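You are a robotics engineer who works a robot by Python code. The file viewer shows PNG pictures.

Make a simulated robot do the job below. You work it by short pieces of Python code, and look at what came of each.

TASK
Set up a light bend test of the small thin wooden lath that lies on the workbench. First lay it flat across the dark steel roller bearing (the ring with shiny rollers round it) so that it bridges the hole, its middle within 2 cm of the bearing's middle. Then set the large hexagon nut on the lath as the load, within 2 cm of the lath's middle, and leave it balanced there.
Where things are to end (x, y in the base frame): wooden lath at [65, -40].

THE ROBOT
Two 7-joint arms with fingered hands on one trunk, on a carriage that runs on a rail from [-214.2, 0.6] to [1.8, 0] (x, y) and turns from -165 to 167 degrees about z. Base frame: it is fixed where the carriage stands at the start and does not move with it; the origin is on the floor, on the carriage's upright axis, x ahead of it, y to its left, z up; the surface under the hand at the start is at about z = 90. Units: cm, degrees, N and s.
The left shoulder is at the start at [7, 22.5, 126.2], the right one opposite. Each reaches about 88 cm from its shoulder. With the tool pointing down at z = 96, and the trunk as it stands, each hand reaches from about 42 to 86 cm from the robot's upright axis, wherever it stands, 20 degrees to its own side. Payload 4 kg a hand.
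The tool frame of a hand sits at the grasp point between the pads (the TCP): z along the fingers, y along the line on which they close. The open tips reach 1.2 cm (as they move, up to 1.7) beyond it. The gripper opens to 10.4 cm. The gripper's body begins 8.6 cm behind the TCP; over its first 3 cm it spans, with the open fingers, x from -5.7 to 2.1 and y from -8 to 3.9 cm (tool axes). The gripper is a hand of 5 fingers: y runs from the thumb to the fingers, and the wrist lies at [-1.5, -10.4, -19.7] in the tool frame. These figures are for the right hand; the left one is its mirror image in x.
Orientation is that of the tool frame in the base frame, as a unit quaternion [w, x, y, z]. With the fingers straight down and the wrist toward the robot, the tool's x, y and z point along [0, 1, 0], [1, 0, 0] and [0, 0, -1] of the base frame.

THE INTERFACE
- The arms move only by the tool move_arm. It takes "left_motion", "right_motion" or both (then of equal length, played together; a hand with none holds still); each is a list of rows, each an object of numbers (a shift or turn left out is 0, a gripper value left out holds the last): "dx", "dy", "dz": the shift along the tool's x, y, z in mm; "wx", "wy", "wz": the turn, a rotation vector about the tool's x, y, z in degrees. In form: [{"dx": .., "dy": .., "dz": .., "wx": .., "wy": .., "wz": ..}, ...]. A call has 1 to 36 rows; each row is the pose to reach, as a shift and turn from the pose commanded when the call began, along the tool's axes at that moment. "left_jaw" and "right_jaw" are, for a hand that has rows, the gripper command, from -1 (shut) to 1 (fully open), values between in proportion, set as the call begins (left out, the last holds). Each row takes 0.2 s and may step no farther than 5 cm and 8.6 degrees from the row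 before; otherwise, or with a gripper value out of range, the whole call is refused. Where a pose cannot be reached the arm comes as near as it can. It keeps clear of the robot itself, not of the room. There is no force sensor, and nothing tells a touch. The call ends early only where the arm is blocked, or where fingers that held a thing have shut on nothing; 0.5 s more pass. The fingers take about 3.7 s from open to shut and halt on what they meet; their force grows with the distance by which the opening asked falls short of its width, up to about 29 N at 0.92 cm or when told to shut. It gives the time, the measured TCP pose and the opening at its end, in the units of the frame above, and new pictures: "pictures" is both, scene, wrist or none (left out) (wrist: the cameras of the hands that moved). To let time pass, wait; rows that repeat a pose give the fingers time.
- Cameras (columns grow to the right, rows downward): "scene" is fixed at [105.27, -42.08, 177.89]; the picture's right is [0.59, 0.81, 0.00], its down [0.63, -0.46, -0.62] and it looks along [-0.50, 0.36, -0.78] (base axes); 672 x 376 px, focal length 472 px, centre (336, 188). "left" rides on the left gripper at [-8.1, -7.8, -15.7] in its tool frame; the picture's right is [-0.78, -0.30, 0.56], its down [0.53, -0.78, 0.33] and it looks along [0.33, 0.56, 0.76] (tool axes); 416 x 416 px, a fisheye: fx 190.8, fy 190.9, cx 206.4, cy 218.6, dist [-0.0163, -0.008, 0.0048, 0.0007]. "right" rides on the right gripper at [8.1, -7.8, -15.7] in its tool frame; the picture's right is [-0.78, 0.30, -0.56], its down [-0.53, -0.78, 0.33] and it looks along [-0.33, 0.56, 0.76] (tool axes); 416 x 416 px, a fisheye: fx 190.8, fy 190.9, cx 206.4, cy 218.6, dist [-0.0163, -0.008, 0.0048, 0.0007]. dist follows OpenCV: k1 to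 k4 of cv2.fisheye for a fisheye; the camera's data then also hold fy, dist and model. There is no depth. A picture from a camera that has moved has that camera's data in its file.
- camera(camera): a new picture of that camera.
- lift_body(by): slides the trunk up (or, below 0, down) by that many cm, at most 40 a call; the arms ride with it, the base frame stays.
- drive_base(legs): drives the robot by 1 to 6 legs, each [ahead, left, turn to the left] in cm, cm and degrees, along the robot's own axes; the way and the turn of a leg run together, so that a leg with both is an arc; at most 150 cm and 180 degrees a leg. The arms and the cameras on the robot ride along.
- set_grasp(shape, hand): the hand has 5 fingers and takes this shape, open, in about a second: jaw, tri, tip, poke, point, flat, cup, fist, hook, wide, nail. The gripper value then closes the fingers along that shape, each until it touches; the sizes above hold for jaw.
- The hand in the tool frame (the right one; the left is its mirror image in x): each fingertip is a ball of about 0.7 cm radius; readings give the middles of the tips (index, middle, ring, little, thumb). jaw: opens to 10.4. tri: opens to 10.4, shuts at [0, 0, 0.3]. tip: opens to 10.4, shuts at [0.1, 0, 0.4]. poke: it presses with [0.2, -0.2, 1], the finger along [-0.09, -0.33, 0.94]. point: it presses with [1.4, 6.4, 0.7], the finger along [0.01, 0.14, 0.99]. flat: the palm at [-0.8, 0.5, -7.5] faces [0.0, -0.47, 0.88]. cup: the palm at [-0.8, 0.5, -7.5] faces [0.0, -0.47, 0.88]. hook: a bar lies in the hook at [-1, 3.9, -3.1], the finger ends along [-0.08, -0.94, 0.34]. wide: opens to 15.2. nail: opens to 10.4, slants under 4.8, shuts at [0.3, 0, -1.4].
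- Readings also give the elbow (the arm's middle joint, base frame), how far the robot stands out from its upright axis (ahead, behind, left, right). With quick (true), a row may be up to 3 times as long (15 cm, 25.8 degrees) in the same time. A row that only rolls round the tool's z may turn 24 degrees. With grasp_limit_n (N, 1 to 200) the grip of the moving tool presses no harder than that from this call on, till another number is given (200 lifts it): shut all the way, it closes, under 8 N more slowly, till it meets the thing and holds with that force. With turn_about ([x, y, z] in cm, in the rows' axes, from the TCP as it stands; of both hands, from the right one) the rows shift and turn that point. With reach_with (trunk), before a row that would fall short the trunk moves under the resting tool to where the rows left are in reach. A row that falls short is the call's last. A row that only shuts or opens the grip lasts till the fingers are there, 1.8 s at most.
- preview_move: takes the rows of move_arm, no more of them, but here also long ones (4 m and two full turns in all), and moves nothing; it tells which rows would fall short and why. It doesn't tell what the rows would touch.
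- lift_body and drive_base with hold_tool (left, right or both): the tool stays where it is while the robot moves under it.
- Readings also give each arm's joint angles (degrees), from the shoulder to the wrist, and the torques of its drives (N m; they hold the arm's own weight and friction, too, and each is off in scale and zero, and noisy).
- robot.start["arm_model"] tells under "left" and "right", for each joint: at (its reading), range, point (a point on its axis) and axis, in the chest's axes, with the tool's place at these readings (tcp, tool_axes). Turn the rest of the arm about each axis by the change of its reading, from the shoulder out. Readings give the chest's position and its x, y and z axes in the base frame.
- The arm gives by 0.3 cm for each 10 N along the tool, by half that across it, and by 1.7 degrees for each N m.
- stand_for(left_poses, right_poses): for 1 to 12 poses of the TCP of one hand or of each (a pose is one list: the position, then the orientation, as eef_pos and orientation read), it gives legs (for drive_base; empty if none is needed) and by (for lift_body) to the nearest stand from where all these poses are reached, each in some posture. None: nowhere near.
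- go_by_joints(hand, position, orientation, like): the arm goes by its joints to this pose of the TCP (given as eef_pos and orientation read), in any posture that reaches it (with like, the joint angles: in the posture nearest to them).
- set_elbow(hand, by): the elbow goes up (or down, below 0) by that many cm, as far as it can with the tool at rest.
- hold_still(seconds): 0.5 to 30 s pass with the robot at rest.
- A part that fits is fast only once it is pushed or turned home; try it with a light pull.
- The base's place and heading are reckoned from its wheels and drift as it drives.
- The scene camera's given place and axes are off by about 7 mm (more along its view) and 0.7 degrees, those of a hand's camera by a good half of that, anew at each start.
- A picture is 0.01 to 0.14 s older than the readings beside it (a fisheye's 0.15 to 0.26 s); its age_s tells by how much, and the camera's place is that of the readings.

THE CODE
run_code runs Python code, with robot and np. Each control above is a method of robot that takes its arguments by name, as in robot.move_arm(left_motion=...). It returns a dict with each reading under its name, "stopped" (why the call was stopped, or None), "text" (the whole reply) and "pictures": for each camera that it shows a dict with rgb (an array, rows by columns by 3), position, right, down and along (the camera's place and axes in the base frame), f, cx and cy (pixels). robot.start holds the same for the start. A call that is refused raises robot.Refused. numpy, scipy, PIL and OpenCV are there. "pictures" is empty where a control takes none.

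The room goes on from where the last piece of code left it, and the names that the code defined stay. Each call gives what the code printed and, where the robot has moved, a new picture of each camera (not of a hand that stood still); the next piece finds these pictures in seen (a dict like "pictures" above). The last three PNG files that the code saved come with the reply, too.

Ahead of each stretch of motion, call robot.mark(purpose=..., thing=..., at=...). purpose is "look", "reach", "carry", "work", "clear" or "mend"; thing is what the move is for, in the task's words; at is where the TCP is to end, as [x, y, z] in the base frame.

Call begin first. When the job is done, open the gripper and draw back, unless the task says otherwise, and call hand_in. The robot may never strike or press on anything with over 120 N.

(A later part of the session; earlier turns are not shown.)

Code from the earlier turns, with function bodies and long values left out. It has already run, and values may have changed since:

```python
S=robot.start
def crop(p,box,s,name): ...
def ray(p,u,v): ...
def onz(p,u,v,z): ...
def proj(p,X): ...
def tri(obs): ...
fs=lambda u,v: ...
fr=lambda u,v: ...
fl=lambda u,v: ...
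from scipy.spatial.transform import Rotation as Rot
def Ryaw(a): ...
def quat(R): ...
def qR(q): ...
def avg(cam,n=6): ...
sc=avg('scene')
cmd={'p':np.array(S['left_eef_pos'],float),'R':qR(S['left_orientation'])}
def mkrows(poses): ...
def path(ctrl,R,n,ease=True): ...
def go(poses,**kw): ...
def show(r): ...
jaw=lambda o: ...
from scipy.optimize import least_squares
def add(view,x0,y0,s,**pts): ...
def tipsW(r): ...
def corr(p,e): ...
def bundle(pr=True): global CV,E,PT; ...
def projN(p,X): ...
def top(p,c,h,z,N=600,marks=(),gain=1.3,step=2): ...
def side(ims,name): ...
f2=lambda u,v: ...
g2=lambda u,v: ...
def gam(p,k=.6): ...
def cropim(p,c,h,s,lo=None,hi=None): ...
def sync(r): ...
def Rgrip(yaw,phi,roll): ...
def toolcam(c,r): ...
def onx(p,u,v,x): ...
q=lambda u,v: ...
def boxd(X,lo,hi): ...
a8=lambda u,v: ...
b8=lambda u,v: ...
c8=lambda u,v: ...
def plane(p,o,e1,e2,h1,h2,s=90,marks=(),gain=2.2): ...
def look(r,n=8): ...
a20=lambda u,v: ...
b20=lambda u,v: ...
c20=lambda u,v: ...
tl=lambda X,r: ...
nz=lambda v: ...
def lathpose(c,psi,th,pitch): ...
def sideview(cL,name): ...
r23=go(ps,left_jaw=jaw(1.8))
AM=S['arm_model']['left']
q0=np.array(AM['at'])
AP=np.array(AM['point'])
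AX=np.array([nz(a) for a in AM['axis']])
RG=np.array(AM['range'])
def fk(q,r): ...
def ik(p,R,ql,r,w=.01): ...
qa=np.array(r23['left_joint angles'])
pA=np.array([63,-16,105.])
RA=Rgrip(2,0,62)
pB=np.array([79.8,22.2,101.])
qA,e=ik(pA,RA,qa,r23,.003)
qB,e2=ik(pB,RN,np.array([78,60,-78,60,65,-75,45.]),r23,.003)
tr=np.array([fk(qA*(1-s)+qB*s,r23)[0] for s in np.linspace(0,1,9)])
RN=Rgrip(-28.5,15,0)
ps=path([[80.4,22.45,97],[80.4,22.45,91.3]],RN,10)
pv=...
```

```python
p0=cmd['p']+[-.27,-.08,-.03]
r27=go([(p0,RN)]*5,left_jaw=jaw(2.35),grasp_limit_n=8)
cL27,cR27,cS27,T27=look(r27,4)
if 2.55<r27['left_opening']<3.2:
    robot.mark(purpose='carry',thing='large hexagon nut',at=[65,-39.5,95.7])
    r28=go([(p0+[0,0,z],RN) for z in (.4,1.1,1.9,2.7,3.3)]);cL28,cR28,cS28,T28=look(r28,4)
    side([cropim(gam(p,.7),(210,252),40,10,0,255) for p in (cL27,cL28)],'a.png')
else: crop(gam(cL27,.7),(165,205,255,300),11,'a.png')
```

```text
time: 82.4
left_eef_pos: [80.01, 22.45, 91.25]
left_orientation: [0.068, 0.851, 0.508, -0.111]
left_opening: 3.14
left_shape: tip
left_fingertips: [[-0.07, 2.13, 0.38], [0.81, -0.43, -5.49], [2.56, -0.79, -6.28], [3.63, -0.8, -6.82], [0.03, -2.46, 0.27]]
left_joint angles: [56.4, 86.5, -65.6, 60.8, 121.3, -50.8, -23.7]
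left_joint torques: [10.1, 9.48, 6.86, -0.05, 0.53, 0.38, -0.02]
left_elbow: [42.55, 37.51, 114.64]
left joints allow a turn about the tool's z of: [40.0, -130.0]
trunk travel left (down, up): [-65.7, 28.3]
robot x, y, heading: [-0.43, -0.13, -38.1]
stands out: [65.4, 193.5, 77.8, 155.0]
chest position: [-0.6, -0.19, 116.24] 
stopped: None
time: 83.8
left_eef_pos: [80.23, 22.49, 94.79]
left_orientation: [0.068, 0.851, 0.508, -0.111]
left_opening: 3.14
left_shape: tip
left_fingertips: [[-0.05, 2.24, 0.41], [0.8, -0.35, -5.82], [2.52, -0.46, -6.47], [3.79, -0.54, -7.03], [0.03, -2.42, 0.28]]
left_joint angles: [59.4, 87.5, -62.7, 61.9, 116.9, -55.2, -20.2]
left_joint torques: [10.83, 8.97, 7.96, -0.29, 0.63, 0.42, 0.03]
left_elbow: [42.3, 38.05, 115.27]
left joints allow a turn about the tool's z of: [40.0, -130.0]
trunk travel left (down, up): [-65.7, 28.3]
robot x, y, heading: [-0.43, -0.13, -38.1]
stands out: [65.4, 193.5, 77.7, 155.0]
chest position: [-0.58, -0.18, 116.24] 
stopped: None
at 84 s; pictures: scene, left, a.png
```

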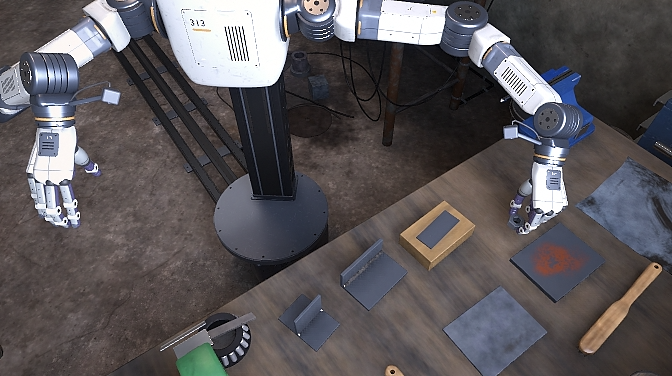

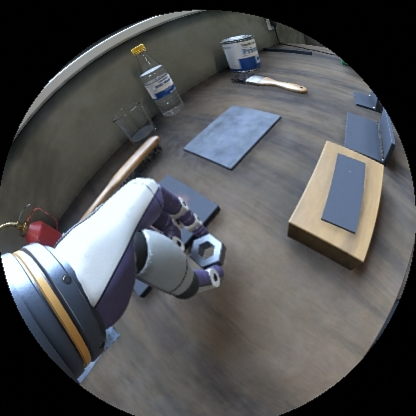

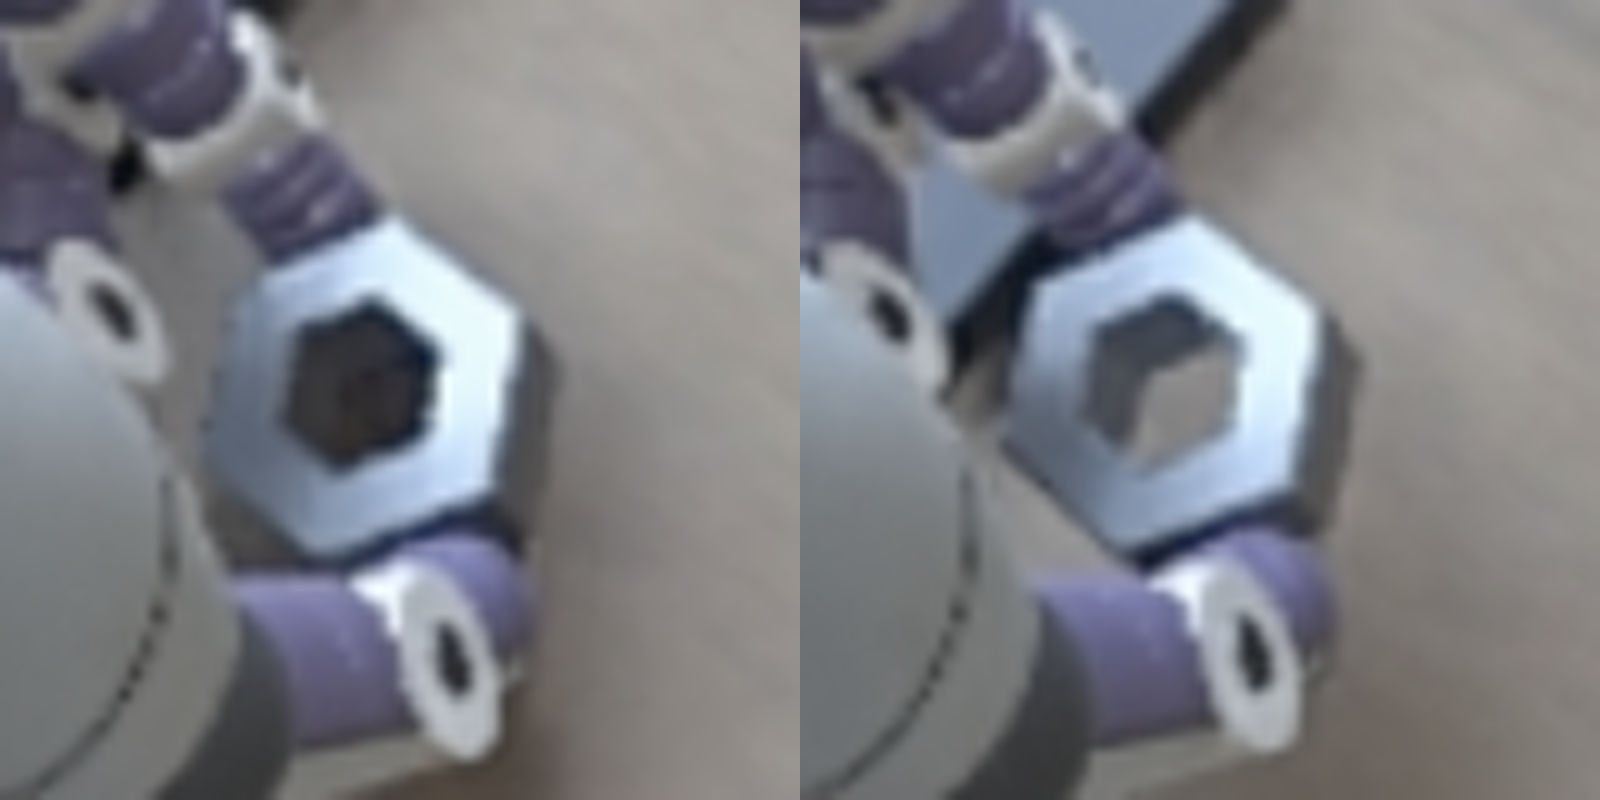

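```python
RQ=Rgrip(-6,15,0)
ps=path([[79.5,21,106],[66,-18,106],[65.3,-37,101],[65.1,-39.45,96.9]],RQ,28)
print(max(np.linalg.norm(a[0]-b[0]) for a,b in zip(ps,ps[1:])));print(np.array([p for p,R in ps[::2]]))
pv=robot.preview_move(left_motion=mkrows(ps));print(pv['text'])
if 'every row' in pv['text']:
    r29=go(ps);cL29,cR29,cS29,T29=look(r29)
    side([cropim(gam(p,.7),(210,252),50,8,0,255) for p in (cL28,cL29)],'a.png')
    side([top(gam(q,.7),(65,-39.5),7,94.4,N=600,gain=1.2,step=1,marks=[(65.05,-39.5)]) for q in (cL29,cR29,cS29)],'b.png')
    crop(gam(cR29,.7),(50,70,150,160),11,'c.png')
```

```text
4.503600774265581
[[ 80.08  22.26  95.17]
 [ 79.78  21.44  96.86]
 [ 79.01  19.21  98.88]
 [ 77.64  15.06 100.83]
 [ 75.72   8.9  102.37]
 [ 73.44   1.13 103.31]
 [ 71.12  -7.48 103.58]
 [ 69.03 -16.02 103.21]
 [ 67.39 -23.65 102.36]
 [ 66.27 -29.81 101.21]
 [ 65.61 -34.25  99.96]
 [ 65.29 -37.08  98.78]
 [ 65.16 -38.62  97.81]
 [ 65.11 -39.3   97.12]]
every row is in reach
left fingertips at the last pose, as now bent (base frame): [[67.3, -39.8, 96.5], [65.0, -37.1, 102.3], [65.1, -35.3, 102.5], [65.1, -34.0, 102.7], [62.7, -39.3, 96.6]]
time: 89.9
left_eef_pos: [65.13, -39.5, 96.77]
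left_orientation: [0.088, 0.737, 0.663, -0.098]
left_opening: 3.1
left_shape: tip
left_fingertips: [[-0.14, 2.21, 0.43], [0.8, -0.35, -5.82], [2.52, -0.46, -6.47], [3.79, -0.54, -7.03], [0.03, -2.42, 0.28]]
left_joint angles: [79.6, 16.4, -71.4, 63.8, 40.7, -77.7, 82.4]
left_joint torques: [23.61, -0.15, 6.76, 2.26, -0.64, 0.41, 0.07]
left_elbow: [49.58, -0.65, 110.69]
left joints allow a turn about the tool's z of: [110.0, -50.0]
trunk travel left (down, up): [-65.7, 28.3]
robot x, y, heading: [-0.43, -0.13, -38.1]
stands out: [80.2, 193.5, 38.2, 155.0]
chest position: [-0.56, -0.19, 116.21] 
stopped: None
at 90 s; pictures: scene, left, a.png, b.png, c.png
```

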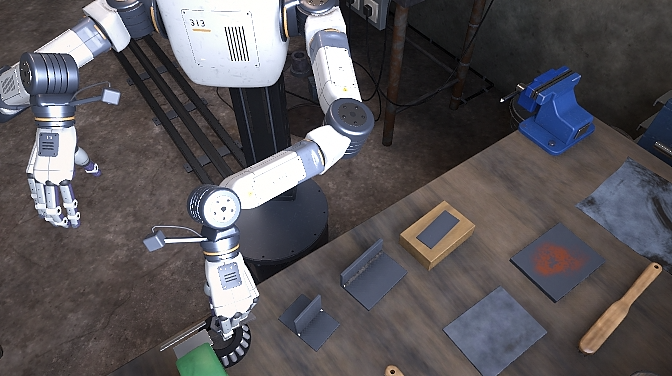

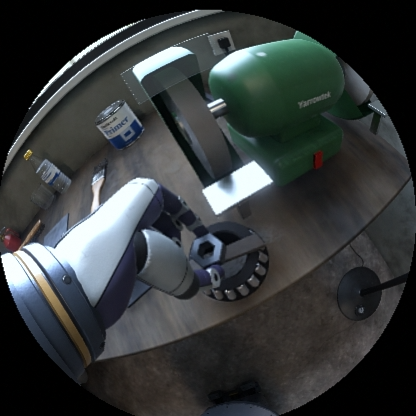

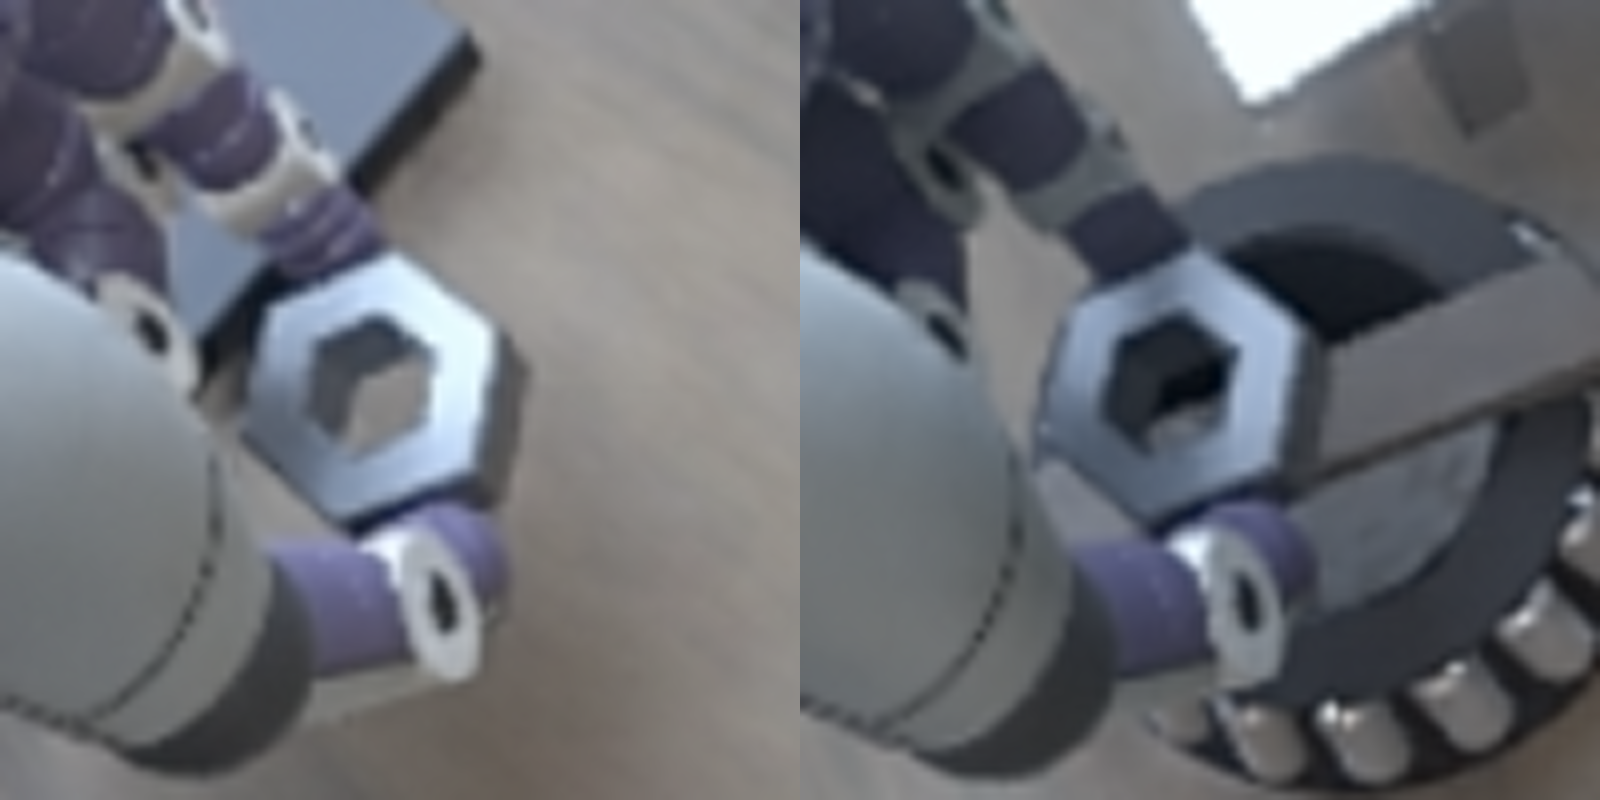

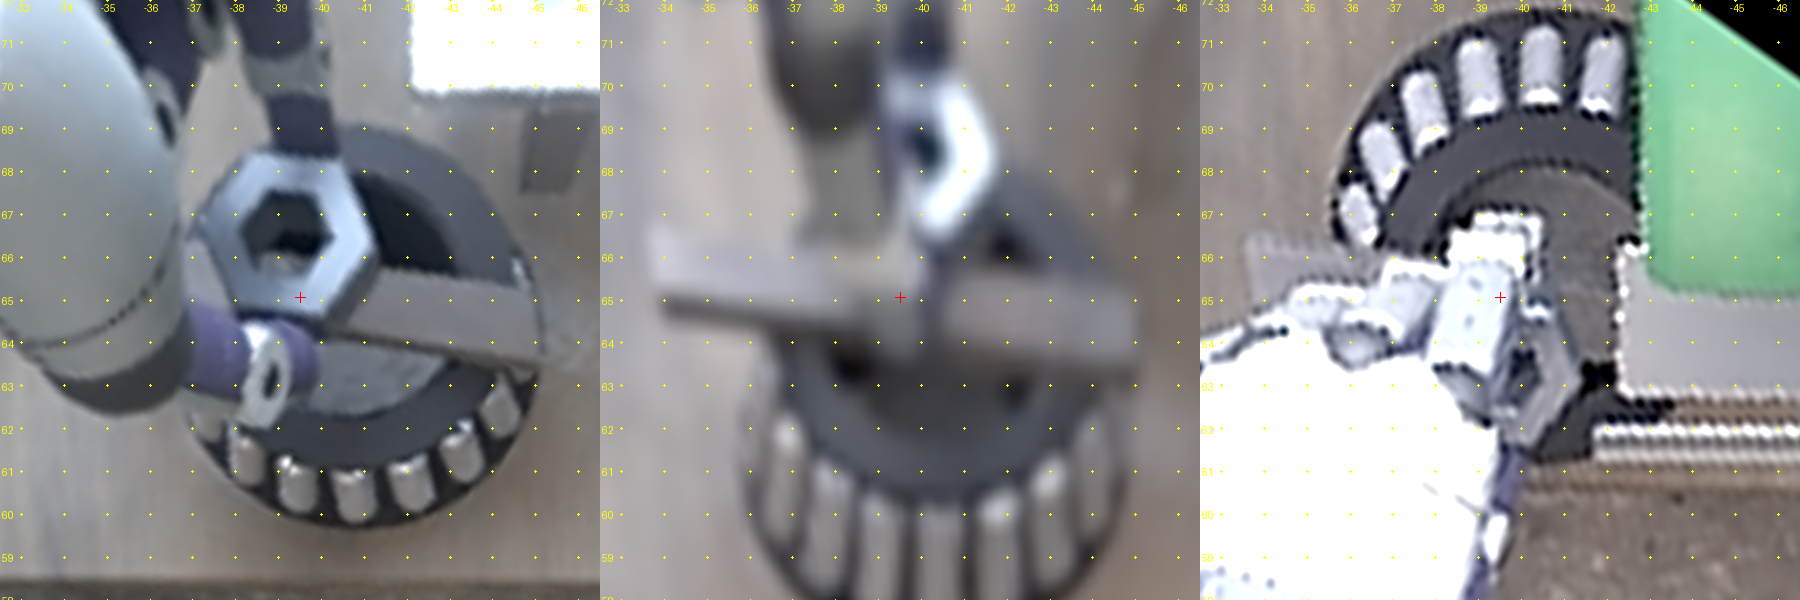

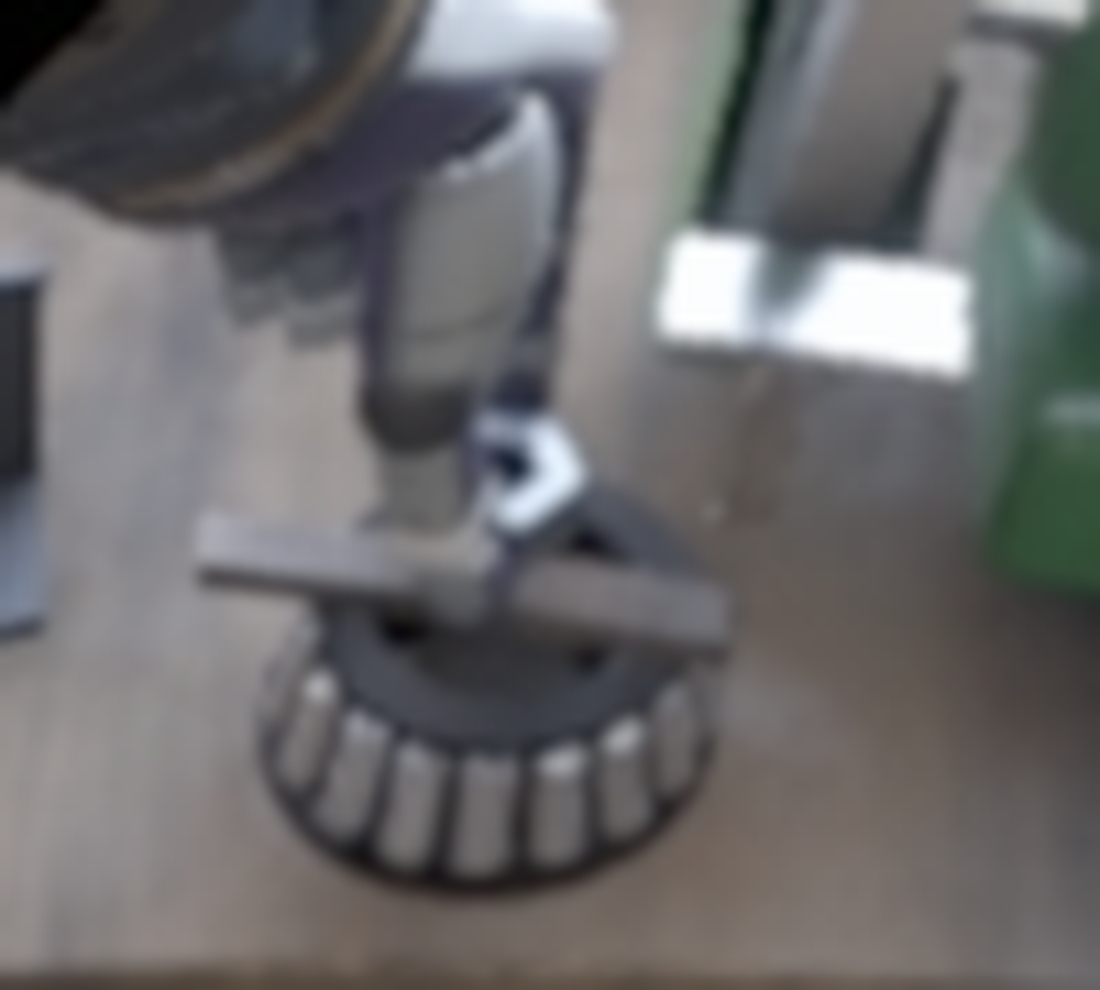

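```python
r30=go(path([[65.1,-39.5,95.68]],RQ,5));cL30,cR30,cS30,T30=look(r30)
side([cropim(gam(p,.7),(210,252),50,8,0,255) for p in (cL29,cL30)],'a.png')
side([top(gam(cL30,.7),(65,-40),5,z,N=700,gain=1.3,step=1,marks=[(65.25,-39.7)]) for z in (94.4,96.0)],'b.png')
side([top(gam(cR30,.7),(65,-40),5,z,N=700,gain=1.2,step=1,marks=[(65.25,-39.7)]) for z in (94.4,96.0)],'c.png')
```

```text
time: 91.3
left_eef_pos: [65.19, -39.51, 95.65]
left_orientation: [0.088, 0.737, 0.663, -0.098]
left_opening: 3.09
left_shape: tip
left_fingertips: [[-0.14, 2.21, 0.43], [0.8, -0.35, -5.82], [2.52, -0.46, -6.47], [3.79, -0.54, -7.03], [0.03, -2.42, 0.28]]
left_joint angles: [78.6, 16.4, -71.6, 63.6, 40.0, -76.7, 82.8]
left_joint torques: [23.7, -0.17, 6.66, 2.25, -0.58, 0.4, 0.0]
left_elbow: [49.45, -0.6, 110.17]
left joints allow a turn about the tool's z of: [110.0, -50.0]
trunk travel left (down, up): [-65.7, 28.3]
robot x, y, heading: [-0.43, -0.13, -38.1]
stands out: [80.2, 193.5, 38.1, 155.0]
chest position: [-0.56, -0.19, 116.21] 
stopped: None
at 91 s; pictures: scene, left, a.png, b.png, c.png
```

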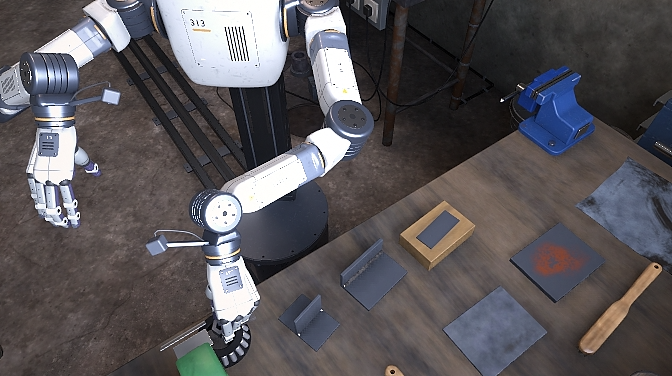

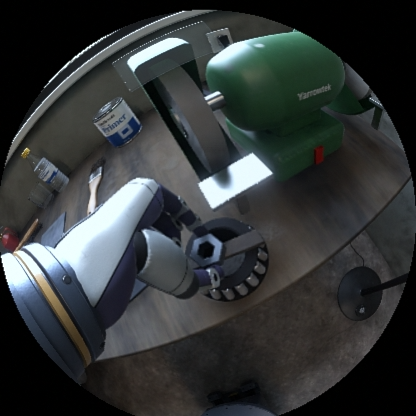

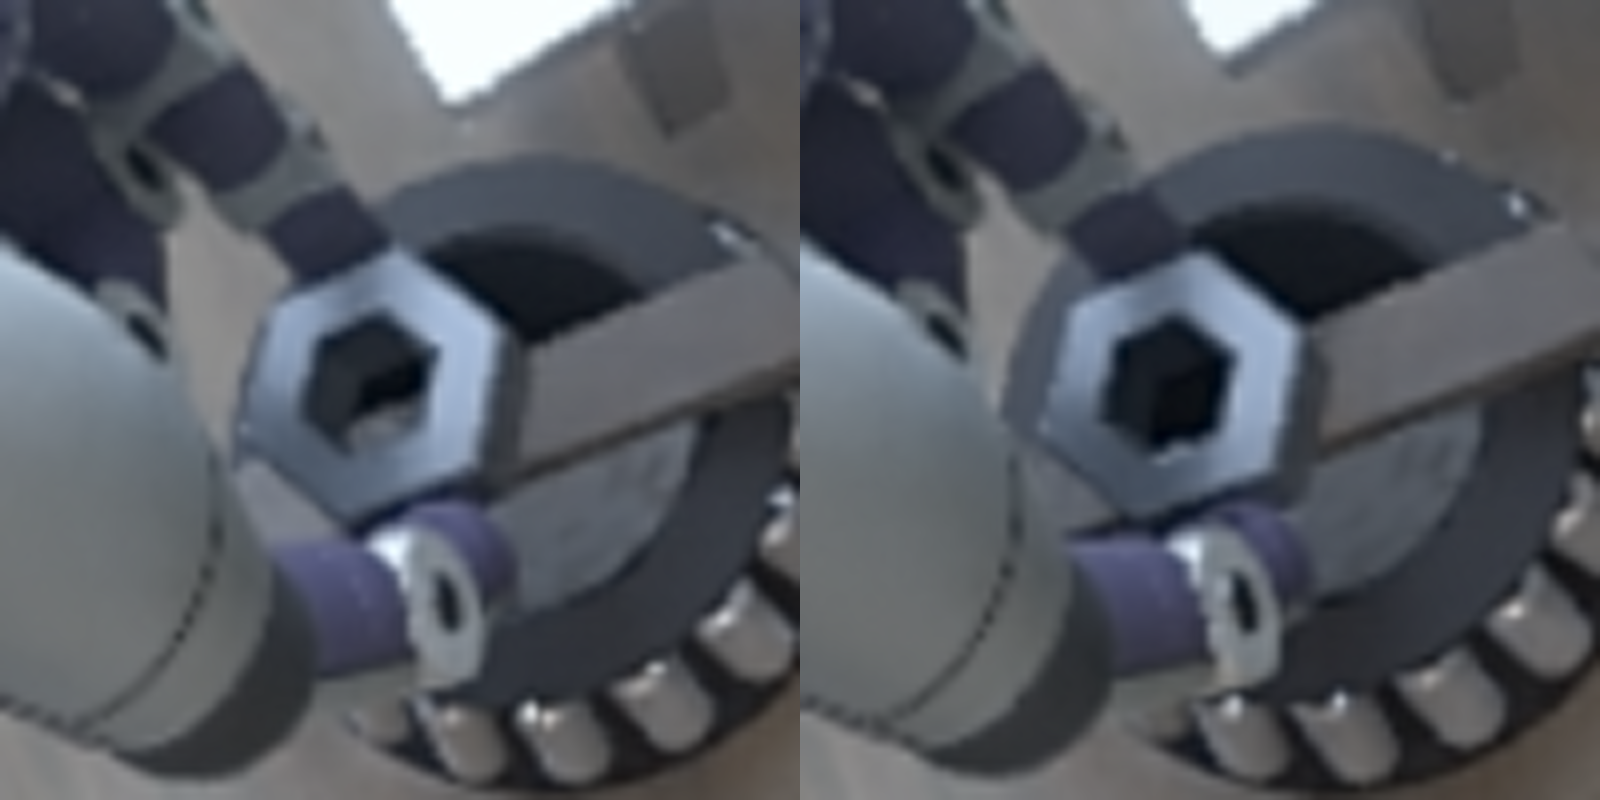

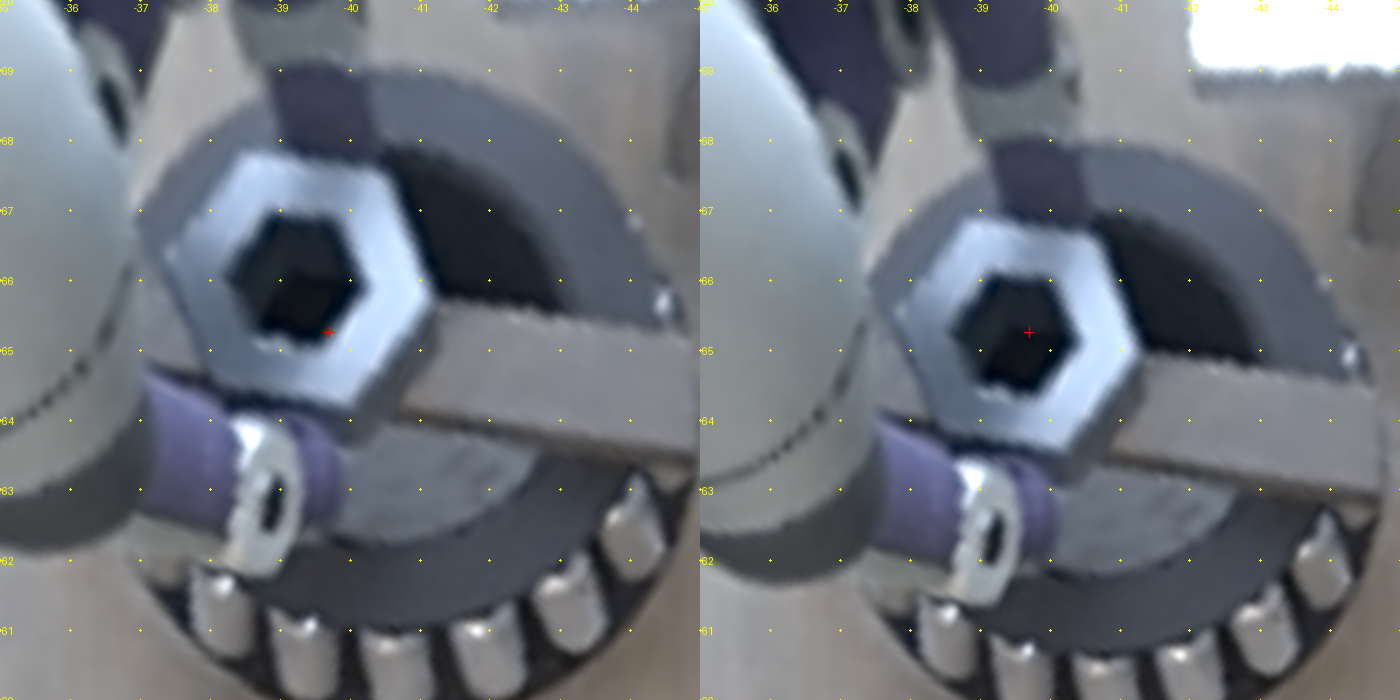

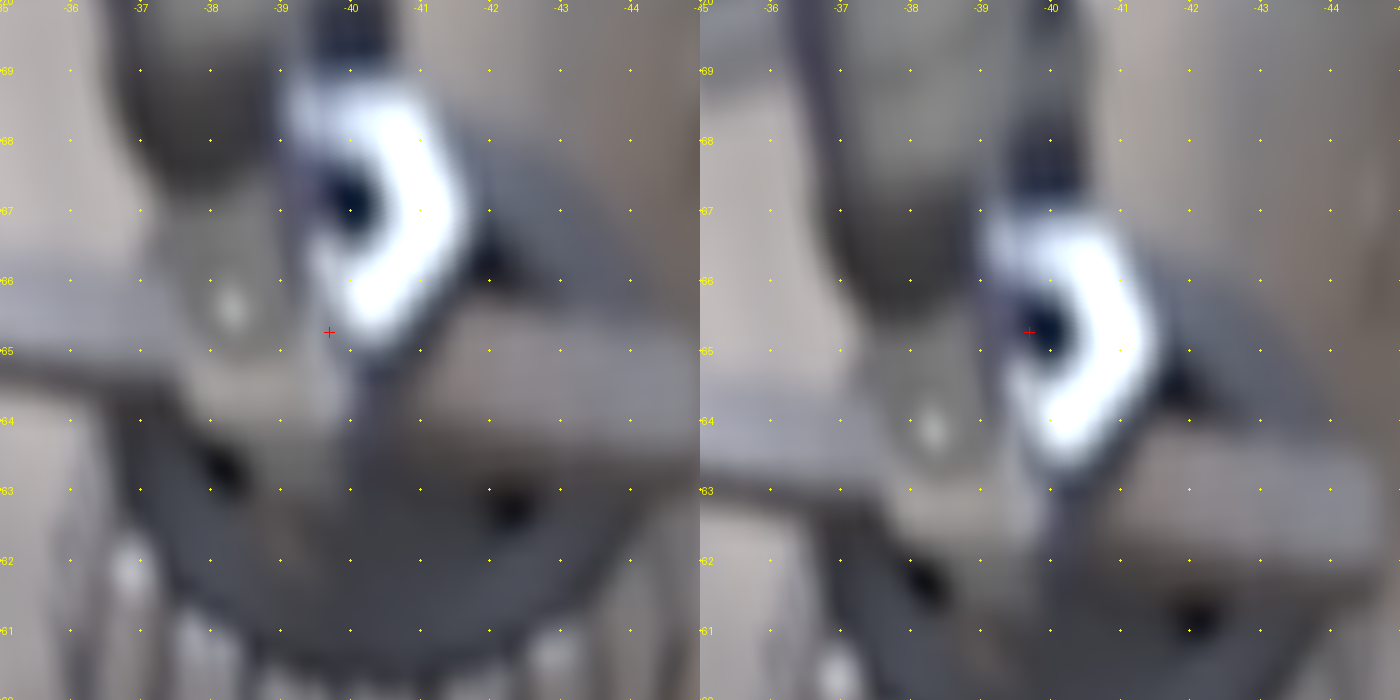

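```python
r31=go([(np.array([65.08,-39.5,95.52]),RQ)]);cL31,cR31,cS31,T31=look(r31,5)
side([cropim(gam(p,.7),(210,252),50,8,0,255) for p in (cL30,cL31)],'a.png')
```

```text
time: 92.0
left_eef_pos: [65.12, -39.72, 95.68]
left_orientation: [0.088, 0.737, 0.663, -0.098]
left_opening: 3.09
left_shape: tip
left_fingertips: [[-0.14, 2.21, 0.43], [0.8, -0.35, -5.82], [2.52, -0.46, -6.47], [3.79, -0.54, -7.03], [0.03, -2.42, 0.28]]
left_joint angles: [78.5, 16.4, -71.6, 63.8, 39.8, -76.8, 83.0]
left_joint torques: [22.65, -0.23, 6.32, 2.25, -0.31, 0.2, -0.05]
left_elbow: [49.45, -0.6, 110.17]
left joints allow a turn about the tool's z of: [110.0, -50.0]
trunk travel left (down, up): [-65.7, 28.3]
robot x, y, heading: [-0.43, -0.13, -38.1]
stands out: [80.1, 193.5, 38.1, 155.0]
chest position: [-0.58, -0.17, 116.22] 
stopped: None
at 92 s; pictures: scene, a.png
```

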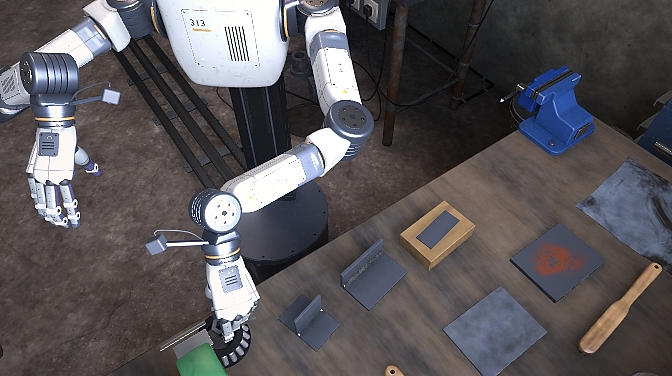

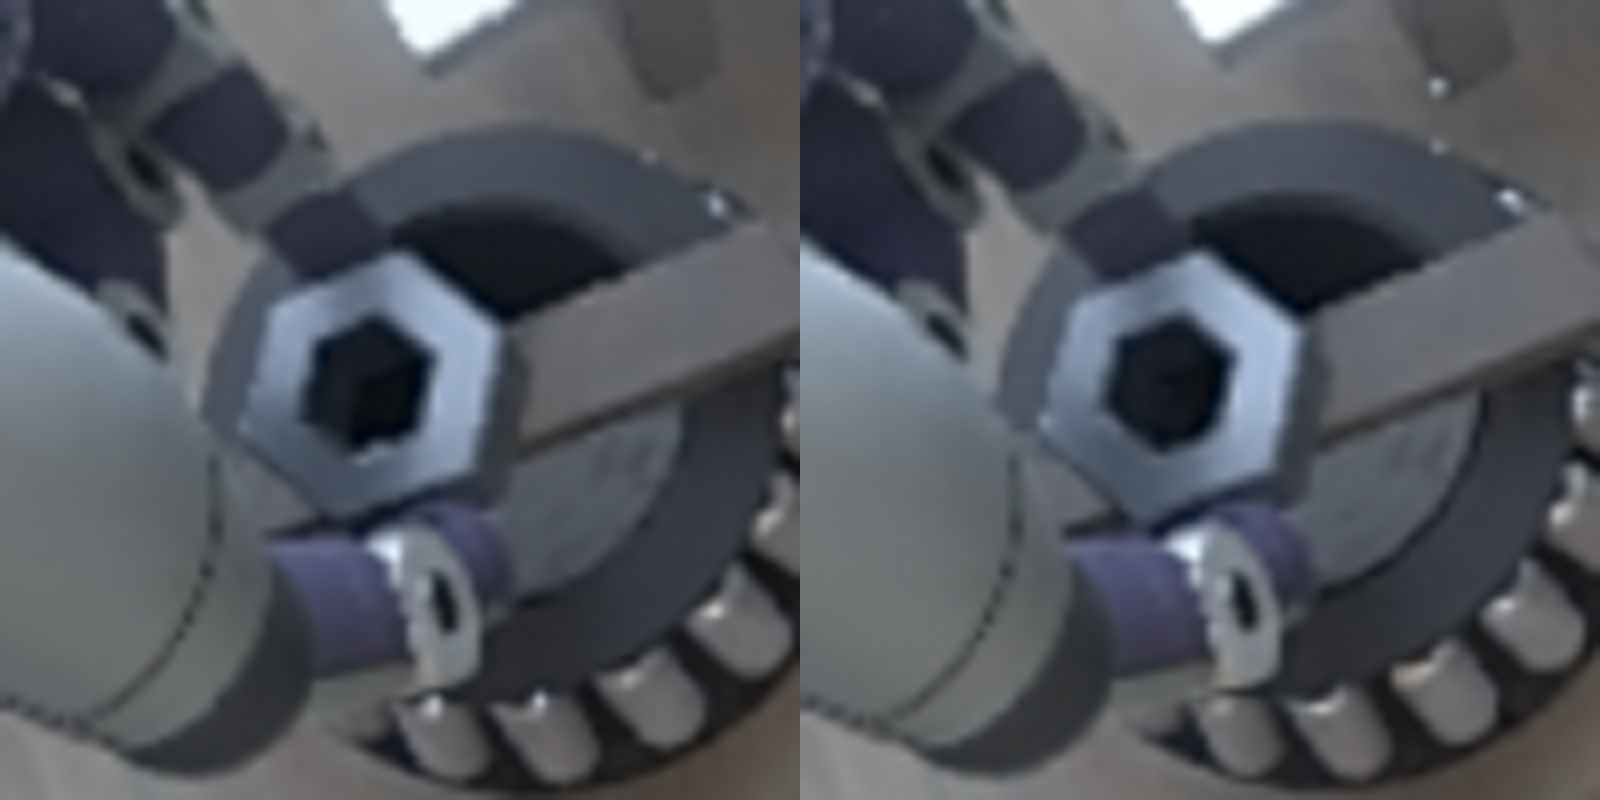

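```python
robot.mark(purpose='clear',thing='large hexagon nut',at=[58,-20,108])
p0=cmd['p'].copy();up=-RQ[:,2]
r32=go([(p0,RQ)]*5+[(p0+up*s,RQ) for s in (.3,1,2,3.2,4.4)],left_jaw=jaw(5.0))
if r32['stopped'] is None:
    r33=go(path([cmd['p']+[-.5,5,4],[58,-20,108]],RQ,11),left_jaw=1)
    cL33,cR33,cS33,T33=look(r33)
    side([top(gam(q,.7),(65,-39.5),7,94.4,N=600,gain=1.2,step=1,marks=[(65.04,-40.47)]) for q in (cL33,cR33,cS33)],'a.png')
    side([top(gam(q,.7),(65,-39.5),7,96.0,N=600,gain=1.2,step=1,marks=[(65.1,-39.5)]) for q in (cL33,cR33,cS33)],'b.png')
    side([cropim(gam(q,.7),proj(q,[65,-40,94]),hh,600/2/hh,0,230) for q,hh in ((cL33,45),(cR33,35),(cS33,45))],'c.png')
```

```text
time: 95.4
left_eef_pos: [65.28, -38.47, 99.74]
left_orientation: [0.088, 0.737, 0.663, -0.098]
left_opening: 5.03
left_shape: tip
left_fingertips: [[-0.09, 3.24, 0.35], [0.89, -0.39, -4.8], [2.54, -0.72, -5.5], [3.58, -0.93, -6.2], [-0.02, -3.31, 0.34]]
left_joint angles: [81.2, 18.3, -69.3, 66.9, 41.7, -81.1, 81.3]
left_joint torques: [22.84, -0.12, 6.69, 2.06, -0.43, 0.41, -0.01]
left_elbow: [50.1, 0.0, 111.71]
left joints allow a turn about the tool's z of: [110.0, -50.0]
trunk travel left (down, up): [-65.7, 28.3]
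robot x, y, heading: [-0.43, -0.13, -38.1]
stands out: [80.0, 193.5, 39.3, 155.0]
chest position: [-0.57, -0.18, 116.21] 
stopped: None
time: 98.1
left_eef_pos: [57.99, -20.11, 108.01]
left_orientation: [0.088, 0.737, 0.663, -0.099]
left_opening: 9.12
left_shape: tip
left_fingertips: [[0.02, 5.77, 0.17], [0.95, -0.24, -4.73], [2.54, -0.72, -5.5], [3.58, -0.93, -6.2], [0.0, -5.97, 0.06]]
left_joint angles: [82.0, 46.5, -61.2, 111.4, 54.2, -100.1, 89.5]
left_joint torques: [18.13, 0.7, 7.2, 0.16, -0.43, 0.14, -0.04]
left_elbow: [52.72, 16.71, 113.82]
left joints allow a turn about the tool's z of: [230.0, -100.0]
trunk travel left (down, up): [-65.7, 28.3]
robot x, y, heading: [-0.43, -0.13, -38.1]
stands out: [65.4, 193.5, 53.6, 155.0]
chest position: [-0.57, -0.01, 116.25] 
stopped: None
at 102 s; pictures: scene, left, a.png, b.png, c.png
```

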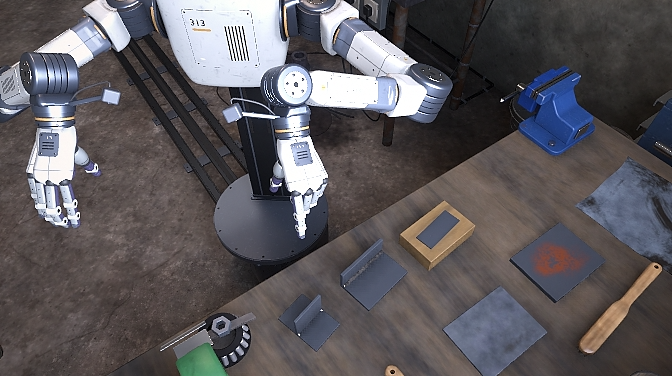

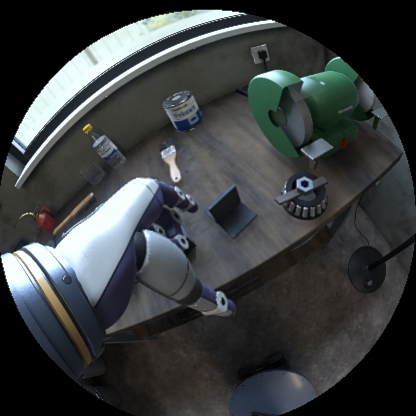

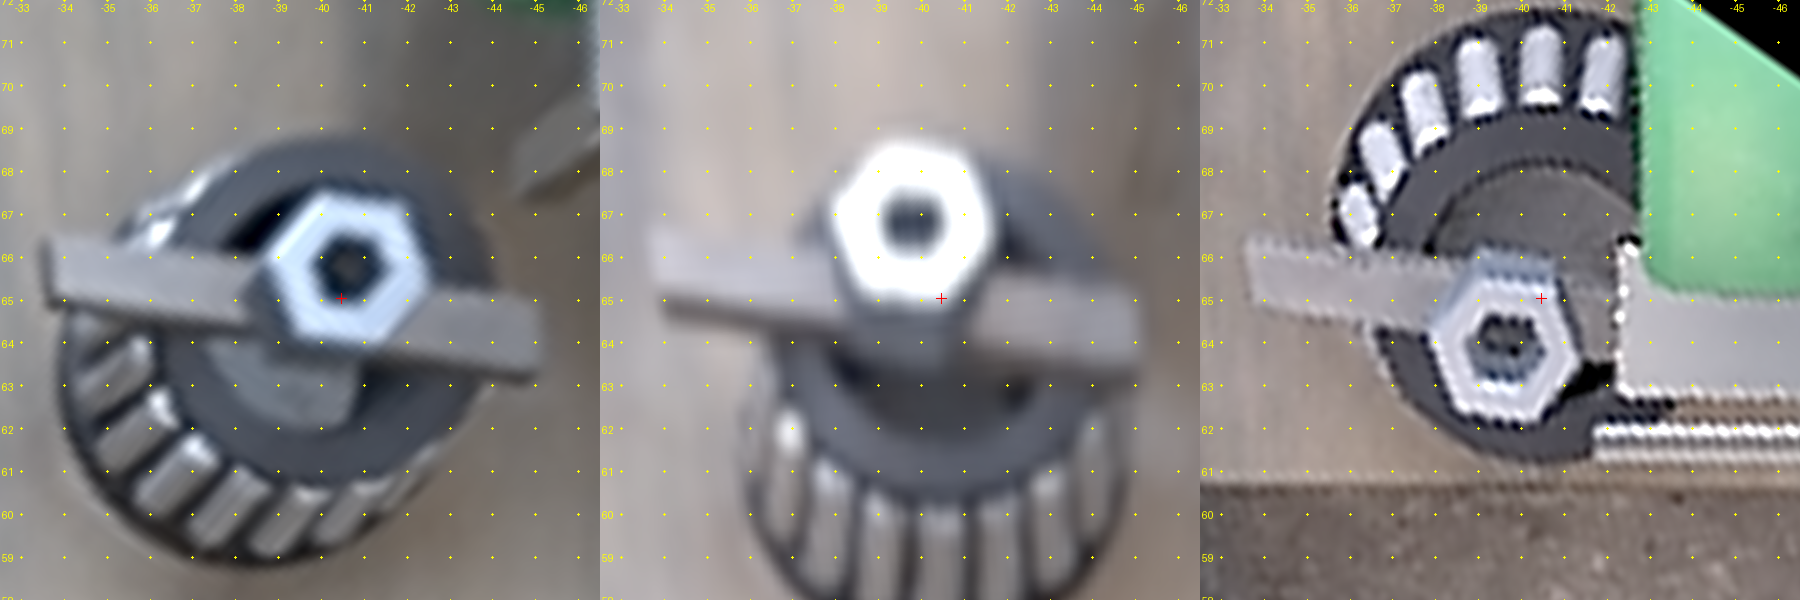

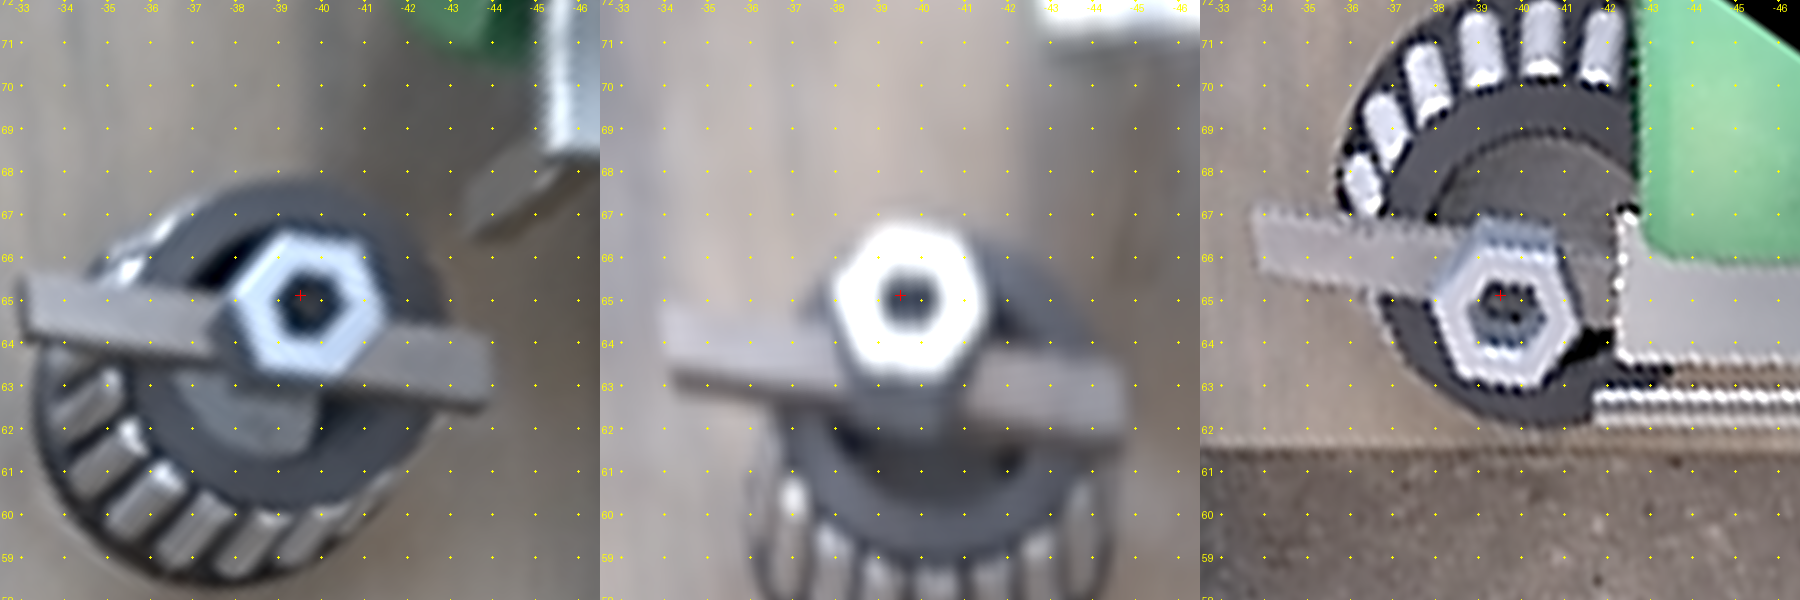

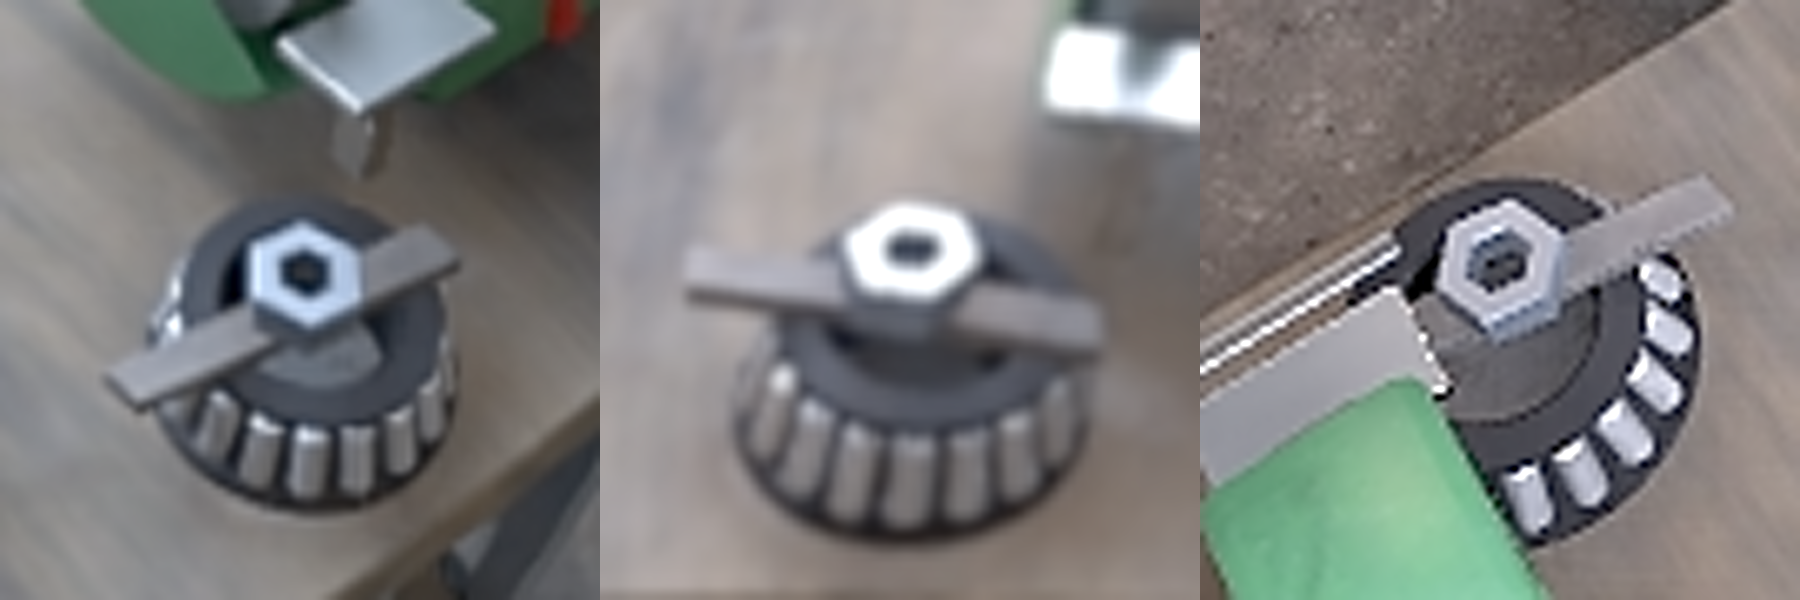

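```python
cLf,cRf,cSf,_=look(r33,5)
side([cropim(gam(q,.7),proj(cL33,[65,-40,94]),35,9,0,230) for q in (cL33,cLf)],'a.png')
a=np.asarray(sc['rgb'],float);b=np.asarray(cSf['rgb'],float);g=np.median(a[250:,450:]/np.maximum(b[250:,450:],1))
crop(dict(rgb=np.clip(128+3*(b*g-a),0,255)),(0,0,672,376),2,'b.png')
```

```text
at 106 s; pictures: a.png, b.png
```

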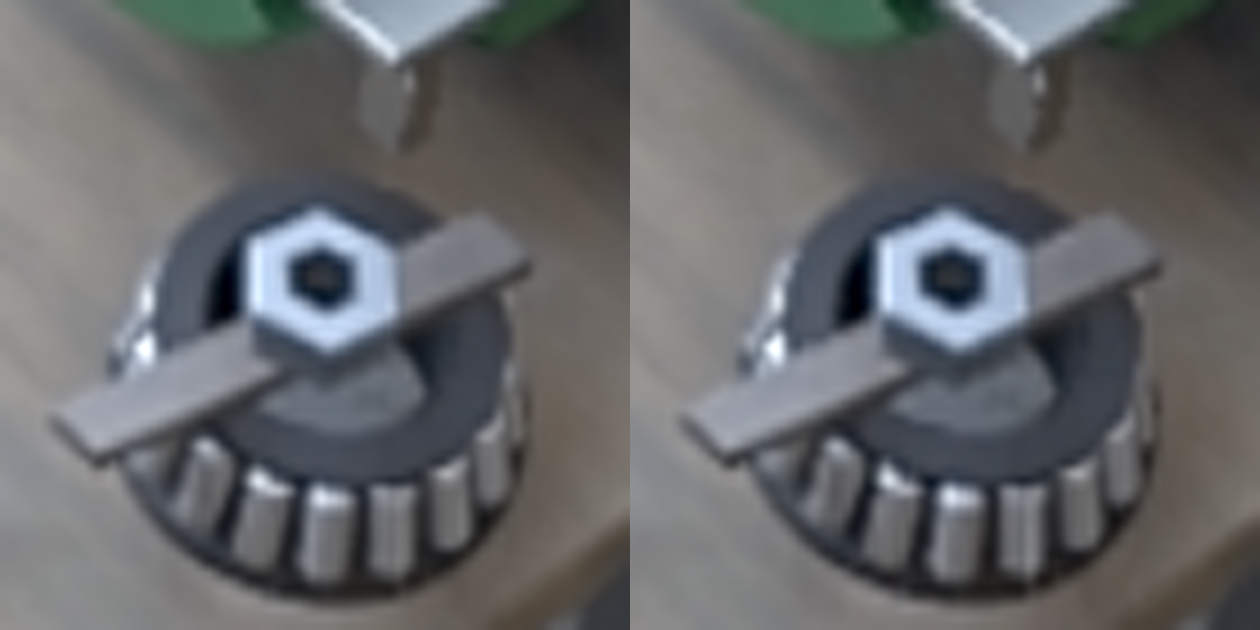

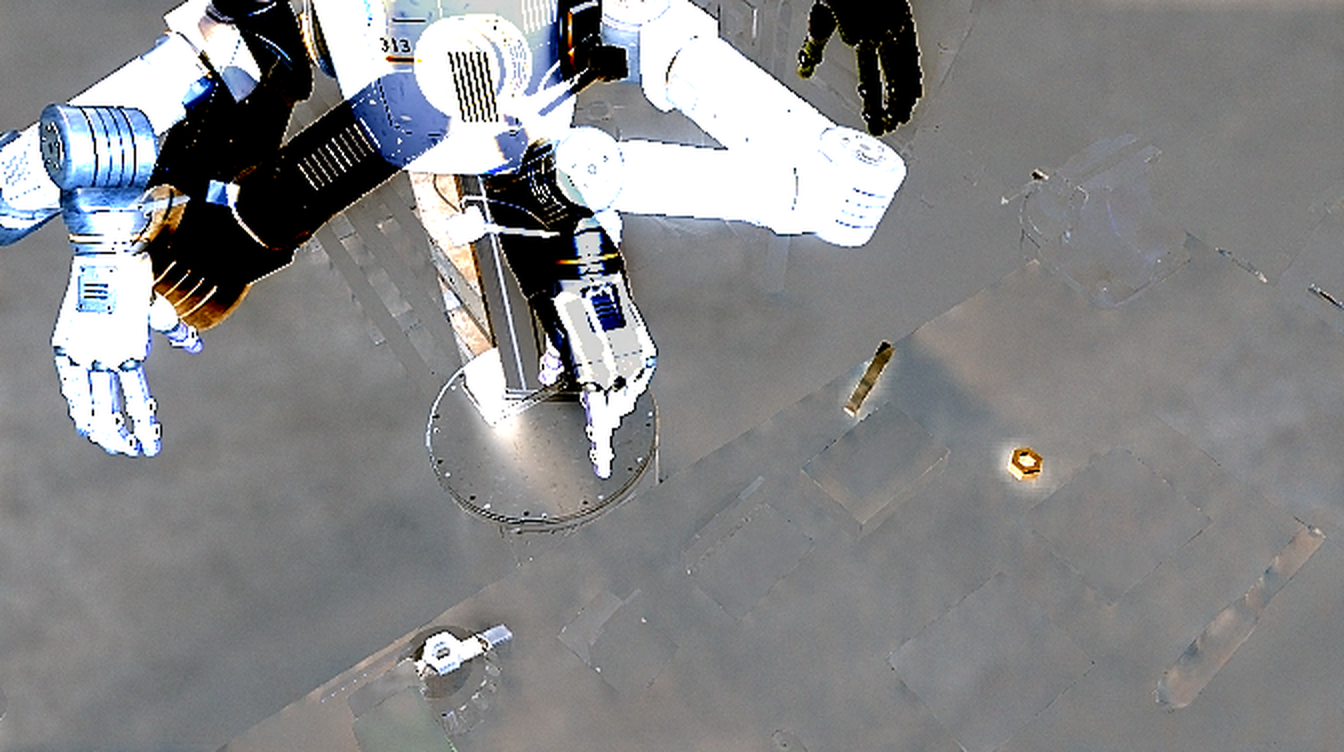

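Request:
hand_in()

```text
Handed in.
```

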